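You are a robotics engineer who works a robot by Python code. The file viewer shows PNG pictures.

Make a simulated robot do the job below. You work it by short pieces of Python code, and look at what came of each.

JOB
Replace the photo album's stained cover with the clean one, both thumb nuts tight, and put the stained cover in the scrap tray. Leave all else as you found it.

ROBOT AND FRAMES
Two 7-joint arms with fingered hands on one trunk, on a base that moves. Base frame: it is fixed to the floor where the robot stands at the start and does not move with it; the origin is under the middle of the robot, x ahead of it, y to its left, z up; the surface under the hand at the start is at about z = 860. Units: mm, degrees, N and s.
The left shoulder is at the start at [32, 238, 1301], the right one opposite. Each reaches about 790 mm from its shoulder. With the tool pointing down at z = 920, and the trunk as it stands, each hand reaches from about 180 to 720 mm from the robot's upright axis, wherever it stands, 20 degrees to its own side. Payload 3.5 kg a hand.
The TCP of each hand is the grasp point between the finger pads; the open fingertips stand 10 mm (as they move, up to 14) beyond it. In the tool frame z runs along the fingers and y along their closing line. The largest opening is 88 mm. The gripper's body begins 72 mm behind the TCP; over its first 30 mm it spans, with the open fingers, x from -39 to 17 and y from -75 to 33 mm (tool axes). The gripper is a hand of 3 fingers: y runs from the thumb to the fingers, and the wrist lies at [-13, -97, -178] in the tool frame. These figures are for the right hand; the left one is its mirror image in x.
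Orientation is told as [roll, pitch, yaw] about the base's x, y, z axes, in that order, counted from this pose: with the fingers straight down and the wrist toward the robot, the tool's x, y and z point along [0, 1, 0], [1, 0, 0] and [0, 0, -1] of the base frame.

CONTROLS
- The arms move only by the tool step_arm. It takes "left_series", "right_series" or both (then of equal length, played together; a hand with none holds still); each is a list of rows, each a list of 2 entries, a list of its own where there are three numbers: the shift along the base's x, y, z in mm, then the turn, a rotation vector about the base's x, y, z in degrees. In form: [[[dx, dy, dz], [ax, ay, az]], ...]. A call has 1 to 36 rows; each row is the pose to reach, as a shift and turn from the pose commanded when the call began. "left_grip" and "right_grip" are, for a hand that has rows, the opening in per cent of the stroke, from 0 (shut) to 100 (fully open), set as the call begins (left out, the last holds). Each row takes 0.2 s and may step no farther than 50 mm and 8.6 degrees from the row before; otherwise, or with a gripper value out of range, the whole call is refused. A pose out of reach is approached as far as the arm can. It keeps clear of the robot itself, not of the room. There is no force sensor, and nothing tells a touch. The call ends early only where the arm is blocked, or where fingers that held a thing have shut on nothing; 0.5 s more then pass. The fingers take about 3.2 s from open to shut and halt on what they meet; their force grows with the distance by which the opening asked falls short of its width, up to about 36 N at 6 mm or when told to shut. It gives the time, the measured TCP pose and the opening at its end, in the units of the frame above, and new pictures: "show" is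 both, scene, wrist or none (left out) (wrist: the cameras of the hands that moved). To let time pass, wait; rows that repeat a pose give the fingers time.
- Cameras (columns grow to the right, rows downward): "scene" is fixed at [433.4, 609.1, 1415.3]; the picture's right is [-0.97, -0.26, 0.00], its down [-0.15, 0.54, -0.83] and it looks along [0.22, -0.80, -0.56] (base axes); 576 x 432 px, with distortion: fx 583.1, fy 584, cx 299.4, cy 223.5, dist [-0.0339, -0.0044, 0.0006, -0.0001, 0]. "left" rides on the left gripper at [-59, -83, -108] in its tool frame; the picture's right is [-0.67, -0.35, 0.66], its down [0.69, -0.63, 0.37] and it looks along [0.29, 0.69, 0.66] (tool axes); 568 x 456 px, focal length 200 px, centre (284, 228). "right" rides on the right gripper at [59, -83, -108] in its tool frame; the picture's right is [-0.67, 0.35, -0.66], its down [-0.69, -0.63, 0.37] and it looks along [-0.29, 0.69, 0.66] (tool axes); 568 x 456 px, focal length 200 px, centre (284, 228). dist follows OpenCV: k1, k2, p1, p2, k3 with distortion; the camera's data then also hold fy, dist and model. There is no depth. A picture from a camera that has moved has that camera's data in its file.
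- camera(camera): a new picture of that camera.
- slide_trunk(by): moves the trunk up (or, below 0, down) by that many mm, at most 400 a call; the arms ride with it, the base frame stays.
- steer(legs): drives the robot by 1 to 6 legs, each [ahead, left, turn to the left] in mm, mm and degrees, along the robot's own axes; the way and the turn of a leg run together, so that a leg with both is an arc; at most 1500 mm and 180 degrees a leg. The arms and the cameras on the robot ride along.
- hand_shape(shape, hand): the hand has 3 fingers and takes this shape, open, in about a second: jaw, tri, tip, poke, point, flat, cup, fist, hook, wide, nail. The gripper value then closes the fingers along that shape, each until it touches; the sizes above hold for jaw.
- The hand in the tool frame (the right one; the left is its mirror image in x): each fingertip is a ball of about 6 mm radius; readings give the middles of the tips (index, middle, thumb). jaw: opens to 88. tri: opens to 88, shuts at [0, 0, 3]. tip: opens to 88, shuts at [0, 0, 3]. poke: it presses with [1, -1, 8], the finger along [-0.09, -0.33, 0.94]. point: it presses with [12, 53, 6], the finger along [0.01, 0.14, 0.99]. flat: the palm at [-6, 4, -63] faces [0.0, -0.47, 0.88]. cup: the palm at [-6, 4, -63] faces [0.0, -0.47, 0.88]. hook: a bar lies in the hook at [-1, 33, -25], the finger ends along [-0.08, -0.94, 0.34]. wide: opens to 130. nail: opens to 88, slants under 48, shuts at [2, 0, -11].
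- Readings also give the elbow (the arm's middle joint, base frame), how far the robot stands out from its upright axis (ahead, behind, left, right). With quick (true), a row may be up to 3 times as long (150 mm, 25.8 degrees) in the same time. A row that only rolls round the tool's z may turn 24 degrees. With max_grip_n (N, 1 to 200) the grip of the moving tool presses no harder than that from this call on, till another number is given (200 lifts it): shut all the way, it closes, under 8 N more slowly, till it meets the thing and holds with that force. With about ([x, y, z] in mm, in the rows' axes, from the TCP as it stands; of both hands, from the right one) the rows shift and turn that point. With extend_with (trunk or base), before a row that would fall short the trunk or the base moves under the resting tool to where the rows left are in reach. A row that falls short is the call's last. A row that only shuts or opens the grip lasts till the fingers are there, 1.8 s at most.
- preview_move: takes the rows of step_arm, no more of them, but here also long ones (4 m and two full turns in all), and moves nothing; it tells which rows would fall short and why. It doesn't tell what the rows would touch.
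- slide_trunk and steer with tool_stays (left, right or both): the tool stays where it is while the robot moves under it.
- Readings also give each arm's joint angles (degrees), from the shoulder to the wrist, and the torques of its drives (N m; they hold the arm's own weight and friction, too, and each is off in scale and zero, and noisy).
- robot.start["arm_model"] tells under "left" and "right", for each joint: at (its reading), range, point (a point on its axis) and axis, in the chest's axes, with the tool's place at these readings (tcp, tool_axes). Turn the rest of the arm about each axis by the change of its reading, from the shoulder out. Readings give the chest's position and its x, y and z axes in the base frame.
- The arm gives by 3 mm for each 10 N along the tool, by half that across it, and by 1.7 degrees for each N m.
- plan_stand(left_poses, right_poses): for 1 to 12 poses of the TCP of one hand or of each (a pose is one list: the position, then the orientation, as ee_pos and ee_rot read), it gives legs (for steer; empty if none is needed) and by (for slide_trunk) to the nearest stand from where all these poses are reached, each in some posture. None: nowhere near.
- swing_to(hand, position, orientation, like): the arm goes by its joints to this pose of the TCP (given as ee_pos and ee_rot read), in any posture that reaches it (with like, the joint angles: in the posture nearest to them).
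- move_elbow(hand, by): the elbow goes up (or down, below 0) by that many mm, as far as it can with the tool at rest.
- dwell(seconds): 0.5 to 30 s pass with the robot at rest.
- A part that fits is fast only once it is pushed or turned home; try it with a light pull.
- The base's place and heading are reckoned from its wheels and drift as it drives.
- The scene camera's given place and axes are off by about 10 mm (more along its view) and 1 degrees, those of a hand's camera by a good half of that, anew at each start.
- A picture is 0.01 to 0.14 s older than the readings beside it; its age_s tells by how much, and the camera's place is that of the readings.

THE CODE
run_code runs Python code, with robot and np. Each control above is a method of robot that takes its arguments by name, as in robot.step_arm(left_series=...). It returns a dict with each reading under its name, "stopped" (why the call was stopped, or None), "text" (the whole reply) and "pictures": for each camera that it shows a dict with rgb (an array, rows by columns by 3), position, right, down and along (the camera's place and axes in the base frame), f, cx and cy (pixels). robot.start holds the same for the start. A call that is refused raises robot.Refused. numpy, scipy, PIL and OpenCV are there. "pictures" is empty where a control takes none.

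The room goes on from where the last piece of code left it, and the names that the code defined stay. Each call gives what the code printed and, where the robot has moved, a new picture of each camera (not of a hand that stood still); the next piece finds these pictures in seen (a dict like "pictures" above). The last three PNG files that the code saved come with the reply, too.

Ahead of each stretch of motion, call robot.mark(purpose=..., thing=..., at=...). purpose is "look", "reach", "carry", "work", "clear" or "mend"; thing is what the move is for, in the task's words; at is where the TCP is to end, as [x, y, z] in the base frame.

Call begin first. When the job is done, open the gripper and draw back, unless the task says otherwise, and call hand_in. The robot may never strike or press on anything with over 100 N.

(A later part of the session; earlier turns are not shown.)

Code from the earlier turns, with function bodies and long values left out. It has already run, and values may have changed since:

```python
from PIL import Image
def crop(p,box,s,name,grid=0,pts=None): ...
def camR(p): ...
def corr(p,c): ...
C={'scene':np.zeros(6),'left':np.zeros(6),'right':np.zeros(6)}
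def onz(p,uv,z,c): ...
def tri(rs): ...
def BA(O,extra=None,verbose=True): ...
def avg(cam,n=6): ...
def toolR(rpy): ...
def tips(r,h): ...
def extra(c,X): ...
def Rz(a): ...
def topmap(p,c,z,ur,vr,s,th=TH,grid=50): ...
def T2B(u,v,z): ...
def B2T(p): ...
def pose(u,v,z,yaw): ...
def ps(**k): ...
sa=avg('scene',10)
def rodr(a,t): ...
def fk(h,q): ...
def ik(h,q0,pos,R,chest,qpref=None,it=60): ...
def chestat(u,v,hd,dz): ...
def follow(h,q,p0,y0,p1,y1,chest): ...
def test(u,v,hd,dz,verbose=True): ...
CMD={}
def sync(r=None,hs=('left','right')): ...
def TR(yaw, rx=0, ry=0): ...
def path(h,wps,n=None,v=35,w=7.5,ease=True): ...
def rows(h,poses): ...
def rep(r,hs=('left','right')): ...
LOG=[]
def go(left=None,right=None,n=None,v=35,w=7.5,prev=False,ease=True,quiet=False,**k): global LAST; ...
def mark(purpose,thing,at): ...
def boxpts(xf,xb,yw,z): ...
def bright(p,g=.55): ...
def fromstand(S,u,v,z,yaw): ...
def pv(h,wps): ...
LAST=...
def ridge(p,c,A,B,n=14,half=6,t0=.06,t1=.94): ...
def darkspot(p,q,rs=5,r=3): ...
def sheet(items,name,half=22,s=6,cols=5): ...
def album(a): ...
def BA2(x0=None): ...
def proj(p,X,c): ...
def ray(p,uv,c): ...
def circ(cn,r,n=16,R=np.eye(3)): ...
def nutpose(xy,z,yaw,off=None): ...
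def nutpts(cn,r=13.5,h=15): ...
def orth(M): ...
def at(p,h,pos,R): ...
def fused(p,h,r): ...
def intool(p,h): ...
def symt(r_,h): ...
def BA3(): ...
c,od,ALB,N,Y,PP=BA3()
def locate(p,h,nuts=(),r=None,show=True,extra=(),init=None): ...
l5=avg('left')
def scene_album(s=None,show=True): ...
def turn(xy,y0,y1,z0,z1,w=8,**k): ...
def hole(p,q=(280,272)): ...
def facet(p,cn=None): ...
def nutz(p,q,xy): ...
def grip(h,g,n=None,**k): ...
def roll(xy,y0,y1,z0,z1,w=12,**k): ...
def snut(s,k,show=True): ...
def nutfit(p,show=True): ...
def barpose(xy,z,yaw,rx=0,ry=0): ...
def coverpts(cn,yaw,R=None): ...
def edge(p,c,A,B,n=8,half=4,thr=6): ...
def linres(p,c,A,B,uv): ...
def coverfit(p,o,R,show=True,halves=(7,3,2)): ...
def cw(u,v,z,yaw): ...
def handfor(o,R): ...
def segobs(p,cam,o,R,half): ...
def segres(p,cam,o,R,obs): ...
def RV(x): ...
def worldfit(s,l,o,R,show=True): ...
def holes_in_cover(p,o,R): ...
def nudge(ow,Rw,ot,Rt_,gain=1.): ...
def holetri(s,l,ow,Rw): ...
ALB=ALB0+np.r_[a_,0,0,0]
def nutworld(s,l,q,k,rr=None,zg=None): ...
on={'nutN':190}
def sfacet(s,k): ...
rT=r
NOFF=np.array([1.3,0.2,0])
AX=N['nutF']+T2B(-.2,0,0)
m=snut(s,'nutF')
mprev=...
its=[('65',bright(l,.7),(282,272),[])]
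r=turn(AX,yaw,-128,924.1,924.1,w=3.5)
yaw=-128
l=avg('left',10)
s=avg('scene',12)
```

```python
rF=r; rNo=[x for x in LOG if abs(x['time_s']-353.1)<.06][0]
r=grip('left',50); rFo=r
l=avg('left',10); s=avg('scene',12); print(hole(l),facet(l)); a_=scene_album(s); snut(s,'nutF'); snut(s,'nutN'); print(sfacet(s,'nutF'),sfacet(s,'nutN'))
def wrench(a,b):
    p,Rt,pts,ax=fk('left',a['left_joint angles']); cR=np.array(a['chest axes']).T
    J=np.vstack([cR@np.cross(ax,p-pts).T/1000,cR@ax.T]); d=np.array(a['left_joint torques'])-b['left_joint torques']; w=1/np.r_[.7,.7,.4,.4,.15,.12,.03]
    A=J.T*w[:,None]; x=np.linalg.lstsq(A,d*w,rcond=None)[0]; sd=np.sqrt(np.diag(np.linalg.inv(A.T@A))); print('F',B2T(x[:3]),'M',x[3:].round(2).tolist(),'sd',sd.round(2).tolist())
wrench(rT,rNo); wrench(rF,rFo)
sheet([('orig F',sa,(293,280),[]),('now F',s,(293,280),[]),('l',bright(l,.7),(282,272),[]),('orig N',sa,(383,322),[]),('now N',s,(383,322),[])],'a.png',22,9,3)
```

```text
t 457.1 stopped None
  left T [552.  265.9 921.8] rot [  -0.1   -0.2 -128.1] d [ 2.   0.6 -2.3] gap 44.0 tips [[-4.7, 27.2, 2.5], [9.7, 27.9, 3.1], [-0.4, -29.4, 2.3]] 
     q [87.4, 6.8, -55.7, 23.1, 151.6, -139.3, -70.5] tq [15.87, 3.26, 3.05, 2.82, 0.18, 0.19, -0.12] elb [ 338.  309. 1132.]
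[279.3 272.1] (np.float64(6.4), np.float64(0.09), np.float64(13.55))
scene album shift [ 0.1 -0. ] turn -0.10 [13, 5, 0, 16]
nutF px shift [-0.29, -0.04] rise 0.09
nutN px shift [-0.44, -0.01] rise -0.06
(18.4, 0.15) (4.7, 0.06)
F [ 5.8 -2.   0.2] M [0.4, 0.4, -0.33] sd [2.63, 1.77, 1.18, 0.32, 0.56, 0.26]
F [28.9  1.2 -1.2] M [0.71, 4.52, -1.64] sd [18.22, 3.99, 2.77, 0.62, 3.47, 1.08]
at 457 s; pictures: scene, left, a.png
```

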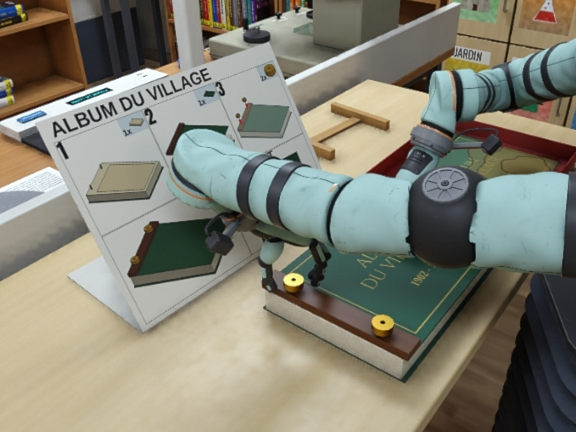

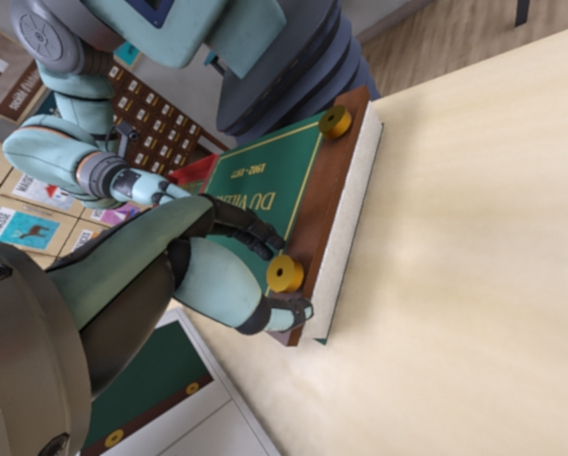

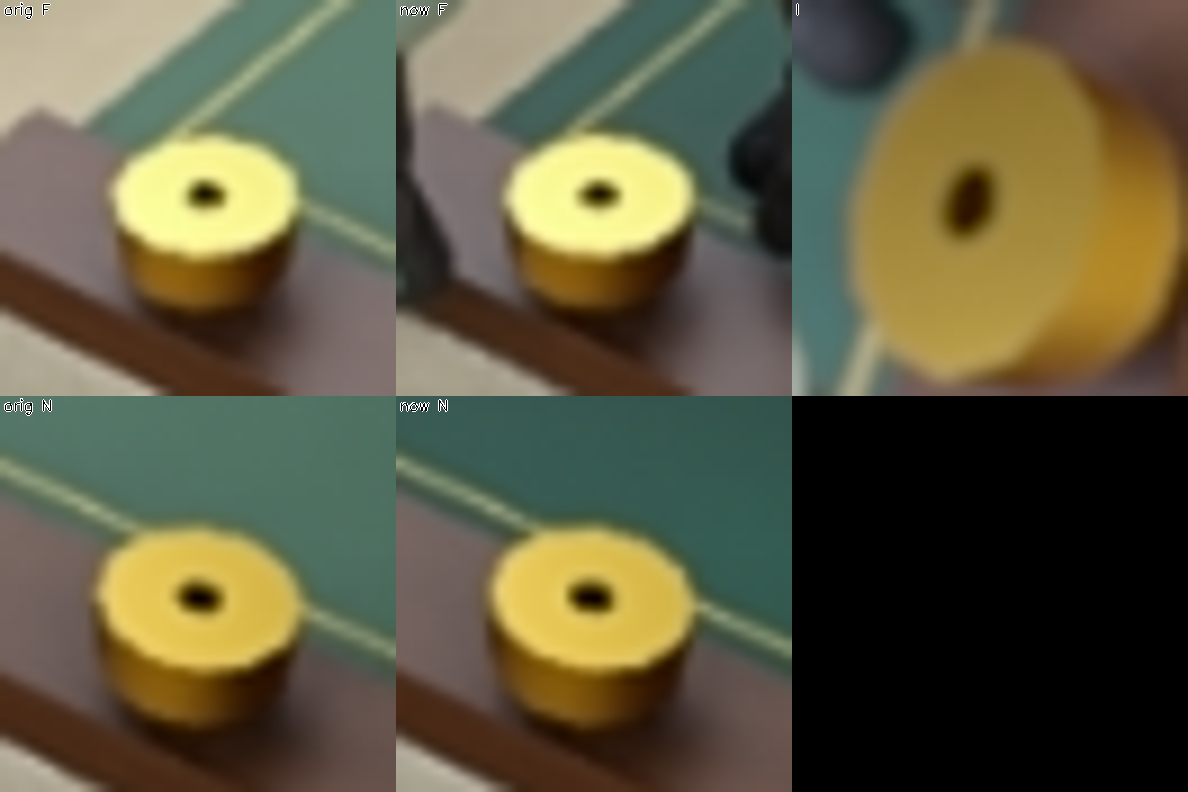

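```python
AN=N['nutN']+T2B(.3,.2,0)
mark('reach','near thumb nut',nutpose(AN,923.4,-50)[0])
r=go(left=[nutpose(AX,944,-122),nutpose((AX+AN)/2,950,-88),nutpose(AN,944,-50),nutpose(AN,938,-50)],v=20,w=8,quiet=True)
l=avg('left',6); q=locate(l,'left'); Xq=onz(q,darkspot(l,proj(q,AN,C['left']),4,4),925.7,C['left']); nt=q['R'].T@(Xq-q['tcp']); print('nut in tool',nt)
assert np.linalg.norm(nt[:2]-NOFF[:2])<3
AN=AN+.7*(q['R']@np.r_[nt[:2]-NOFF[:2],0])
r=go(left=[nutpose(AN,923.4,-50)],v=8,left_grip=44,quiet=True)
l=avg('left',8); print('open',hole(l),facet(l))
mark('work','near thumb nut',nutpose(AN,923.4,-100)[0])
r=grip('left',0,34); yaw=-50
l=avg('left',8); print(yaw,hole(l),facet(l)); its=[(str(yaw),bright(l,.7),(282,272),[])]
for st_ in (24,24):
    r=turn(AN,yaw,yaw-st_,923.4,923.4,w=4); yaw-=st_
    l=avg('left',8); s=avg('scene',6); q=locate(l,'left'); print(yaw,hole(l),facet(l)); a_=scene_album(s); its.append((str(yaw),bright(l,.7),(282,272),[]))
    if np.abs(a_).max()>1: break
sheet(its,'a.png',26,8,len(its))
```

```text
locate left [14, 15, 20, 24] true-read [-2.  -0.6  0.6] sd [0.1 0.1 0.2] med 0.07 TCP [413.5 264.7 937.2] true-cmd [-0.6  0.4 -0.8] [0.03, -0.17, -0.14]
nut in tool [ 1.1  0.7 11.5]
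open [279.8 271. ] (np.float64(9.5), np.float64(0.18), np.float64(13.65))
t 463.1 stopped None
  left T [413.9 265.5 920.9] rot [  0.1   0.  -50.2] d [-0.4  1.5 -2.5] gap 18.4 tips [[-6.8, 14.2, 3.4], [9.1, 15.1, 2.8], [-0.7, -15.2, 2.1]] 
     q [54.7, 54.7, -51.4, 118.9, 100.0, -71.4, 5.5] tq [10.83, 3.63, 6.61, 2.72, 0.01, 0.47, -0.17] elb [ 117.  500. 1075.]
-50 [278.4 271.1] (np.float64(13.0), np.float64(0.13), np.float64(13.65))
t 464.9 stopped None
  left T [415.2 265.5 921.7] rot [  0.   -0.2 -74. ] d [ 1.1  1.  -1.7] gap 16.7 tips [[-6.4, 14.1, 2.9], [8.7, 13.5, 1.7], [-2.9, -14.6, 2.2]] 
     q [58.2, 50.8, -52.0, 109.0, 120.2, -81.6, -21.4] tq [10.43, 2.57, 5.15, 3.66, 1.33, 0.37, -0.05] elb [ 142.  493. 1079.]
locate left [6, 2, 15, 24] true-read [-1.6 -0.5 -0. ] sd [0.1 0.4 0.5] med 0.13 TCP [414.7 264.7 921.6] true-cmd [ 0.6  0.2 -1.8] [-0.33, -0.02, 0.86]
-74 [280.2 270.9] (np.float64(6.3), np.float64(0.1), np.float64(13.8))
scene album shift [ 0.  -0.1] turn -0.07 [5, 3, 18, 18]
t 466.8 stopped None
  left T [413.7 264.  921.9] rot [  0.   -0.4 -97.8] d [-0.4 -1.  -1.5] gap 16.3 tips [[-4.8, 13.1, 2.0], [7.8, 14.9, 3.3], [-5.8, -13.6, 2.0]] 
     q [63.1, 45.7, -54.8, 99.8, 135.8, -97.4, -39.1] tq [13.71, 3.25, 7.99, 2.22, -0.5, 0.94, -0.42] elb [ 178.  479. 1083.]
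locate left [13, 9, 3, 24] true-read [-1.9  0.7  0.3] sd [0.1 0.1 0.2] med 0.06 TCP [411.8 264.5 922.1] true-cmd [-2.4 -0.5 -1.3] [-0.4, -0.07, 0.38]
-98 [278.  273.9] (np.float64(9.7), np.float64(0.09), np.float64(13.65))
scene album shift [-0.  -0.1] turn -0.07 [1, 4, 18, 21]
at 467 s; pictures: scene, left, a.png
```

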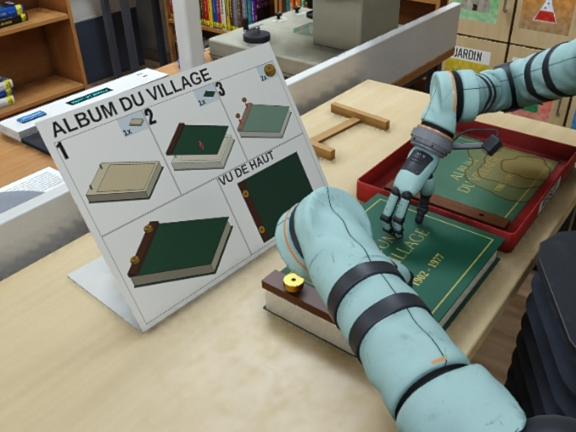

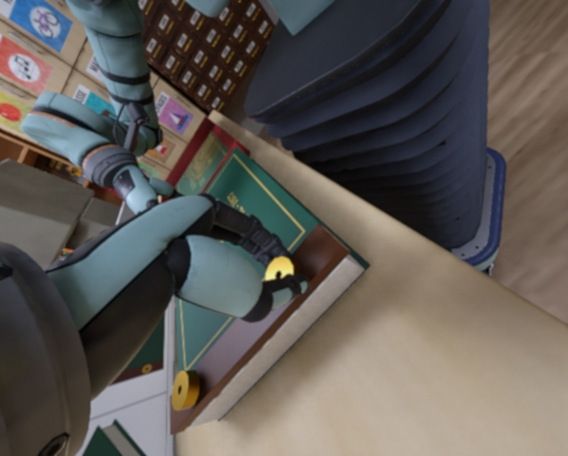

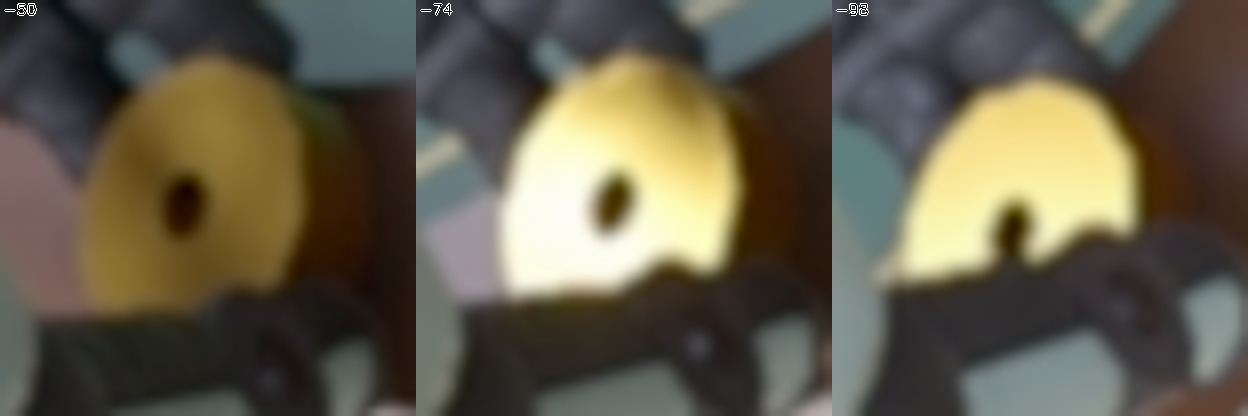

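```python
rN=r
mark('clear','near thumb nut',T2B(430,330,1030))
r=grip('left',52); wrench(rN,r)
l=avg('left',10); print('open',hole(l),facet(l)); q=locate(l,'left'); print(nutz(l,q,N['nutN']))
r=go(left=[nutpose(AN,955,-98),(T2B(440,330,1020),TR(-85))],right=[(T2B(500,42,945),TR(80)),(T2B(500,-40,1040),TR(70))],v=25,left_grip=80,right_grip=80)
sE=avg('scene',12); lE=avg('left',10); rE=avg('right',10); scene_album(sE); snut(sE,'nutF'); snut(sE,'nutN'); print(sfacet(sE,'nutF'),sfacet(sE,'nutN'))
```

```text
t 468.3 stopped None
  left T [416.2 264.8 922.8] rot [  0.   -0.3 -97.8] d [ 2.  -0.3 -0.6] gap 45.5 tips [[-3.9, 28.4, 3.2], [8.8, 28.5, 3.5], [-0.4, -30.5, 1.1]] 
     q [63.4, 45.7, -54.8, 99.6, 135.8, -97.5, -39.2] tq [11.86, 3.89, 6.55, 2.89, 0.28, 0.33, -0.1] elb [ 179.  478. 1082.]
F [ 6.3 -1.3 -0.3] M [0.03, -0.39, 0.08] sd [2.52, 1.76, 1.11, 0.34, 0.49, 0.3]
open [279.6 272.2] (np.float64(8.2), np.float64(0.18), np.float64(13.7))
locate left [12, 8, 0, 24] true-read [-2.9  0.3 -0.1] sd [0.1 0.1 0.2] med 0.02 TCP [413.6 265.1 922.5] true-cmd [-0.5  0.  -0.9] [-0.25, -0.09, 0.27]
(np.float64(925.68), np.float64(0.08))
t 469.7 stopped None
  left T [424.7 286.9 974.9] rot [ -0.1  -0.2 -93.8] d [-15.3 -43.1 -45.1] gap 68.6 tips [[-4.9, 40.6, 2.2], [8.1, 40.9, 3.4], [-0.2, -41.9, 1.8]] 
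     q [69.1, 50.1, -53.0, 99.1, 143.0, -99.5, -34.8] tq [12.12, 3.9, 6.7, 2.54, 0.21, 0.35, -0.09] elb [ 179.  493. 1120.]
  right T [501.   19.2 969.8] rot [ 0.2  0.  77.5] d [  1.   59.2 -70.2] gap 69.9 tips [[5.3, 42.0, 2.4], [-9.3, 41.6, 3.2], [-0.2, -42.1, 2.0]] 
     q [24.9, 52.5, -11.6, 144.3, 96.2, -106.2, 50.5] tq [8.19, 5.92, 3.23, 2.28, -0.06, 0.14, 0.03] elb [ 496. -325. 1001.]
scene album shift [ 0.1 -0.2] turn -0.10 [2, 6, 24, 18]
nutF px shift [-0.25, -0.14] rise 0.26
nutN px shift [-1.58, -0.78] rise 0.98
(18.9, 0.13) (5.3, 0.19)
at 470 s; pictures: scene, right, left
```

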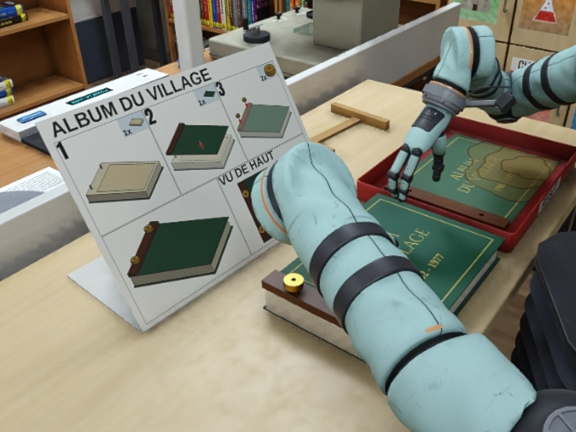

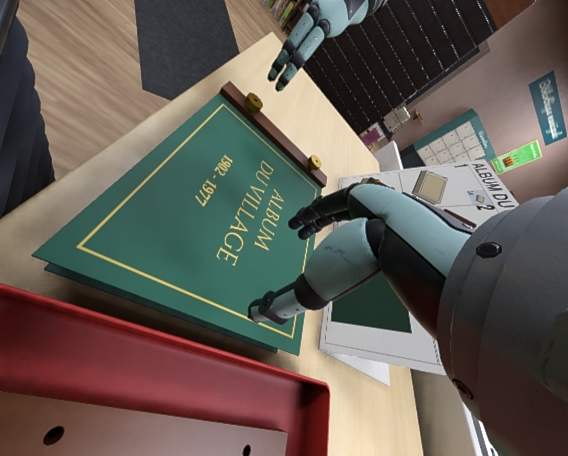

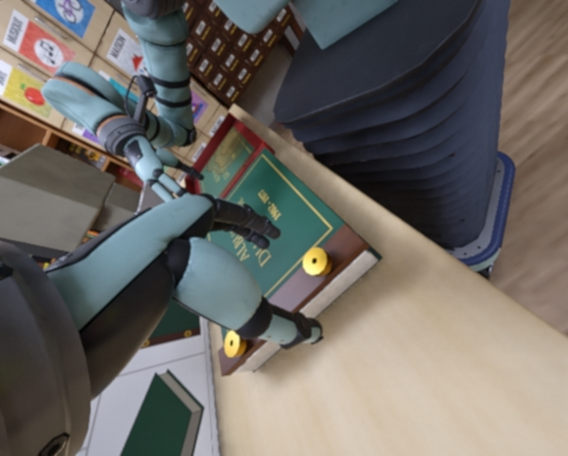

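```python
print([x for x in LAST['text'].split('\n') if 'short' in x or 'row' in x])
sync()
L_=[(T2B(450,380,1040),TR(-80))]; R_=[(T2B(545,30,1000),TR(72)),(T2B(575,20,1050),TR(60))]
if go(left=L_,right=R_,v=25,prev=True):
    mark('clear','photo album',L_[-1][0])
    r=go(left=L_,right=R_,v=25,left_grip=100,right_grip=100)
sE=avg('scene',12); lE=avg('left',10); rE=avg('right',10); a_=scene_album(sE); ALB=ALB+np.r_[a_,0,0,0]
ql_=locate(lE,'left'); qr_=locate(rE,'right')
its=[]
for k in N:
    rs=[]
    for nm,p_,cam in (('l',ql_,'left'),('r',qr_,'right'),('s',sE,'scene')):
        uv=darkspot(p_,proj(p_,N[k],C[cam]),2,3); rs.append(ray(p_,uv,C[cam])); its.append((nm+k,bright(p_,.8),uv,[uv]))
    for nm,idx in (('l+r',(0,1)),('r+s',(1,2)),('l+s',(0,2))):
        Xn,e=tri([rs[i] for i in idx]); print(k,nm,B2T(Xn-N[k]).round(2).tolist(),round(e[0],2))
sheet(its,'a.png',22,8,3)
Image.fromarray(np.hstack([sa['rgb'],sE['rgb']])).resize((1728,648),Image.BICUBIC).save('b.png')
```

```text
['right hand out of reach, approached as far as the arm can: row 4 (row 4: joint 4 at its end (1 is at the shoulder); short by 10.0 mm and 1.0 degrees)']
6 rows: every row is in reach
t 471.3 stopped None
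  left T [ 449.9  379.9 1038.8] rot [  0.    0.1 -80. ] d [-0.1 -0.1 -1.2] gap 82.8 tips [[-4.2, 48.7, 2.0], [9.4, 49.7, 3.6], [0.2, -50.1, 1.1]] 
     q [75.5, 57.0, -51.0, 85.6, 151.7, -105.4, -32.6] tq [13.57, 5.04, 6.56, 2.13, 0.24, 0.4, -0.1] elb [ 160.  502. 1164.]
  right T [ 574.8   19.8 1049.6] rot [ 0.   0.2 59.8] d [-0.2 -0.2 -0.4] gap 87.8 tips [[4.7, 48.8, 2.0], [-8.8, 50.2, 2.8], [-0.2, -49.8, 0.8]] 
     q [41.2, 63.0, -10.6, 134.8, 105.8, -110.6, 68.5] tq [9.29, 5.85, 4.37, 0.81, -0.2, 0.13, -0.04] elb [ 540. -316. 1084.]
scene album shift [ 0.1 -0.2] turn -0.08 [0, 6, 24, 15]
locate left [16, 13, 6, 24] true-read [-1.8 -0.8  1.1] sd [0.3 0.2 0.4] med 0.04 TCP [ 448.3  380.2 1040.8] true-cmd [-1.7  0.2  0.8] [-0.18, 0.06, -0.15]
locate right [24, 24, 20, 14] true-read [-1.7 -1.   0.7] sd [0.2 0.1 0.2] med 0.05 TCP [ 573.4   18.9 1051.1] true-cmd [-1.6 -1.1  1.1] [-0.15, 0.08, -0.09]
nutF l+r [0.66, 0.14, -0.34] 0.19
nutF r+s [2.61, 0.99, 0.3] 2.32
nutF l+s [18.07, -16.59, -19.05] 1.77
nutN l+r [0.36, -0.05, -0.03] 0.1
nutN r+s [1.26, -1.27, 1.24] 0.75
nutN l+s [-1.21, 5.98, 8.03] 0.49
at 471 s; pictures: scene, right, left, a.png, b.png
```

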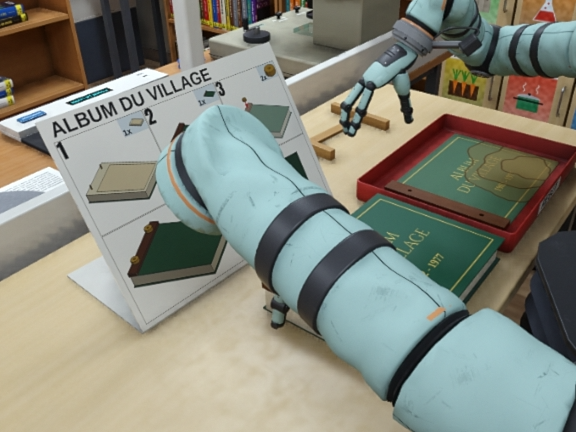

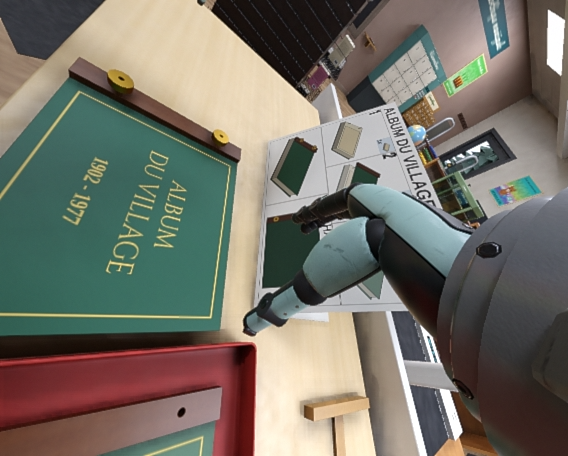

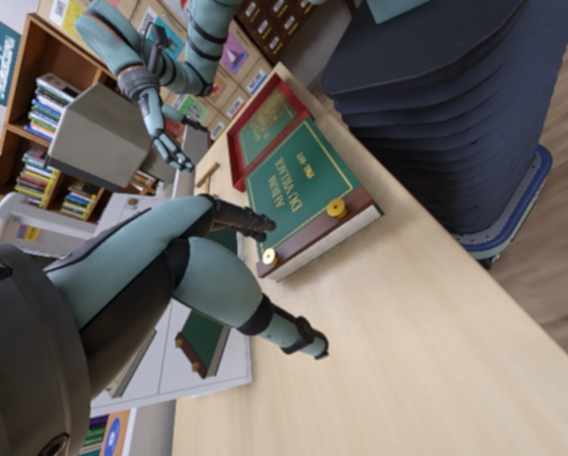

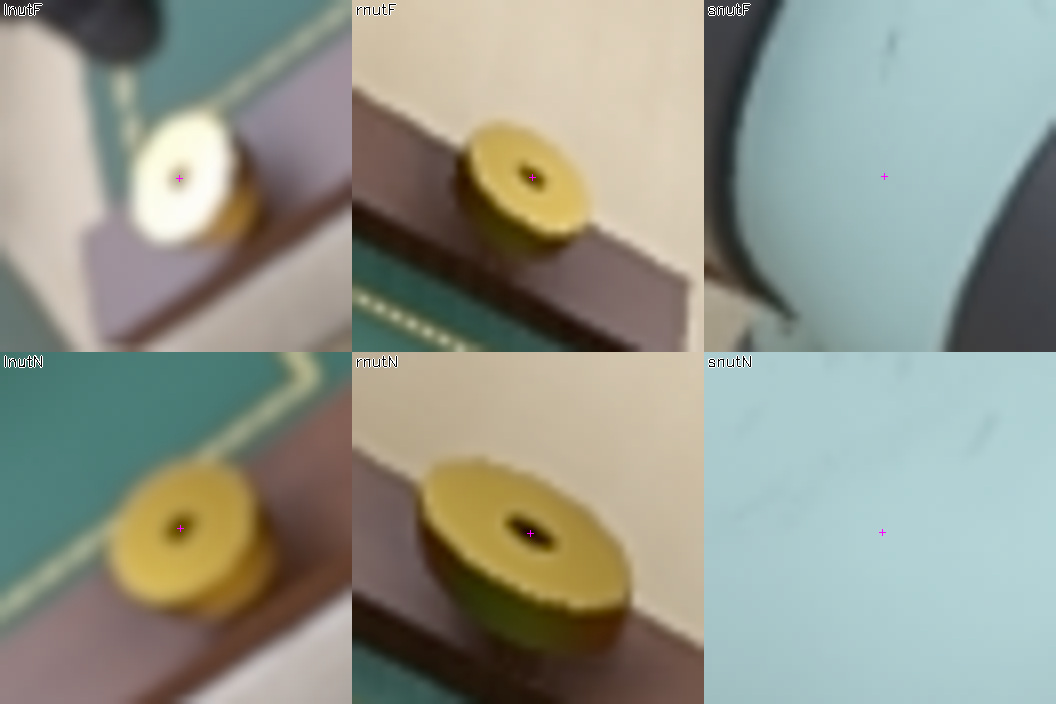

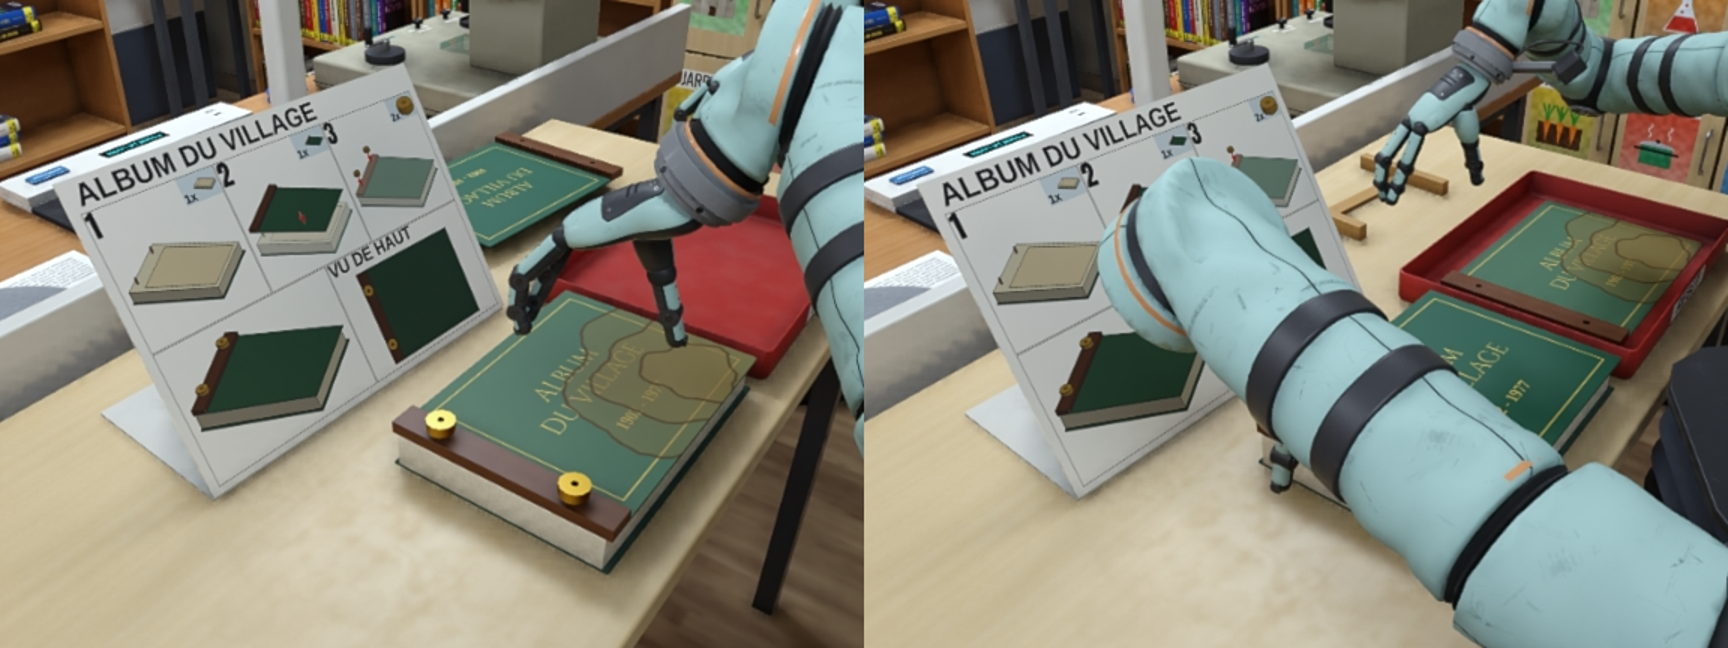

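Request:
hand_in()

```text
Handed in.
```

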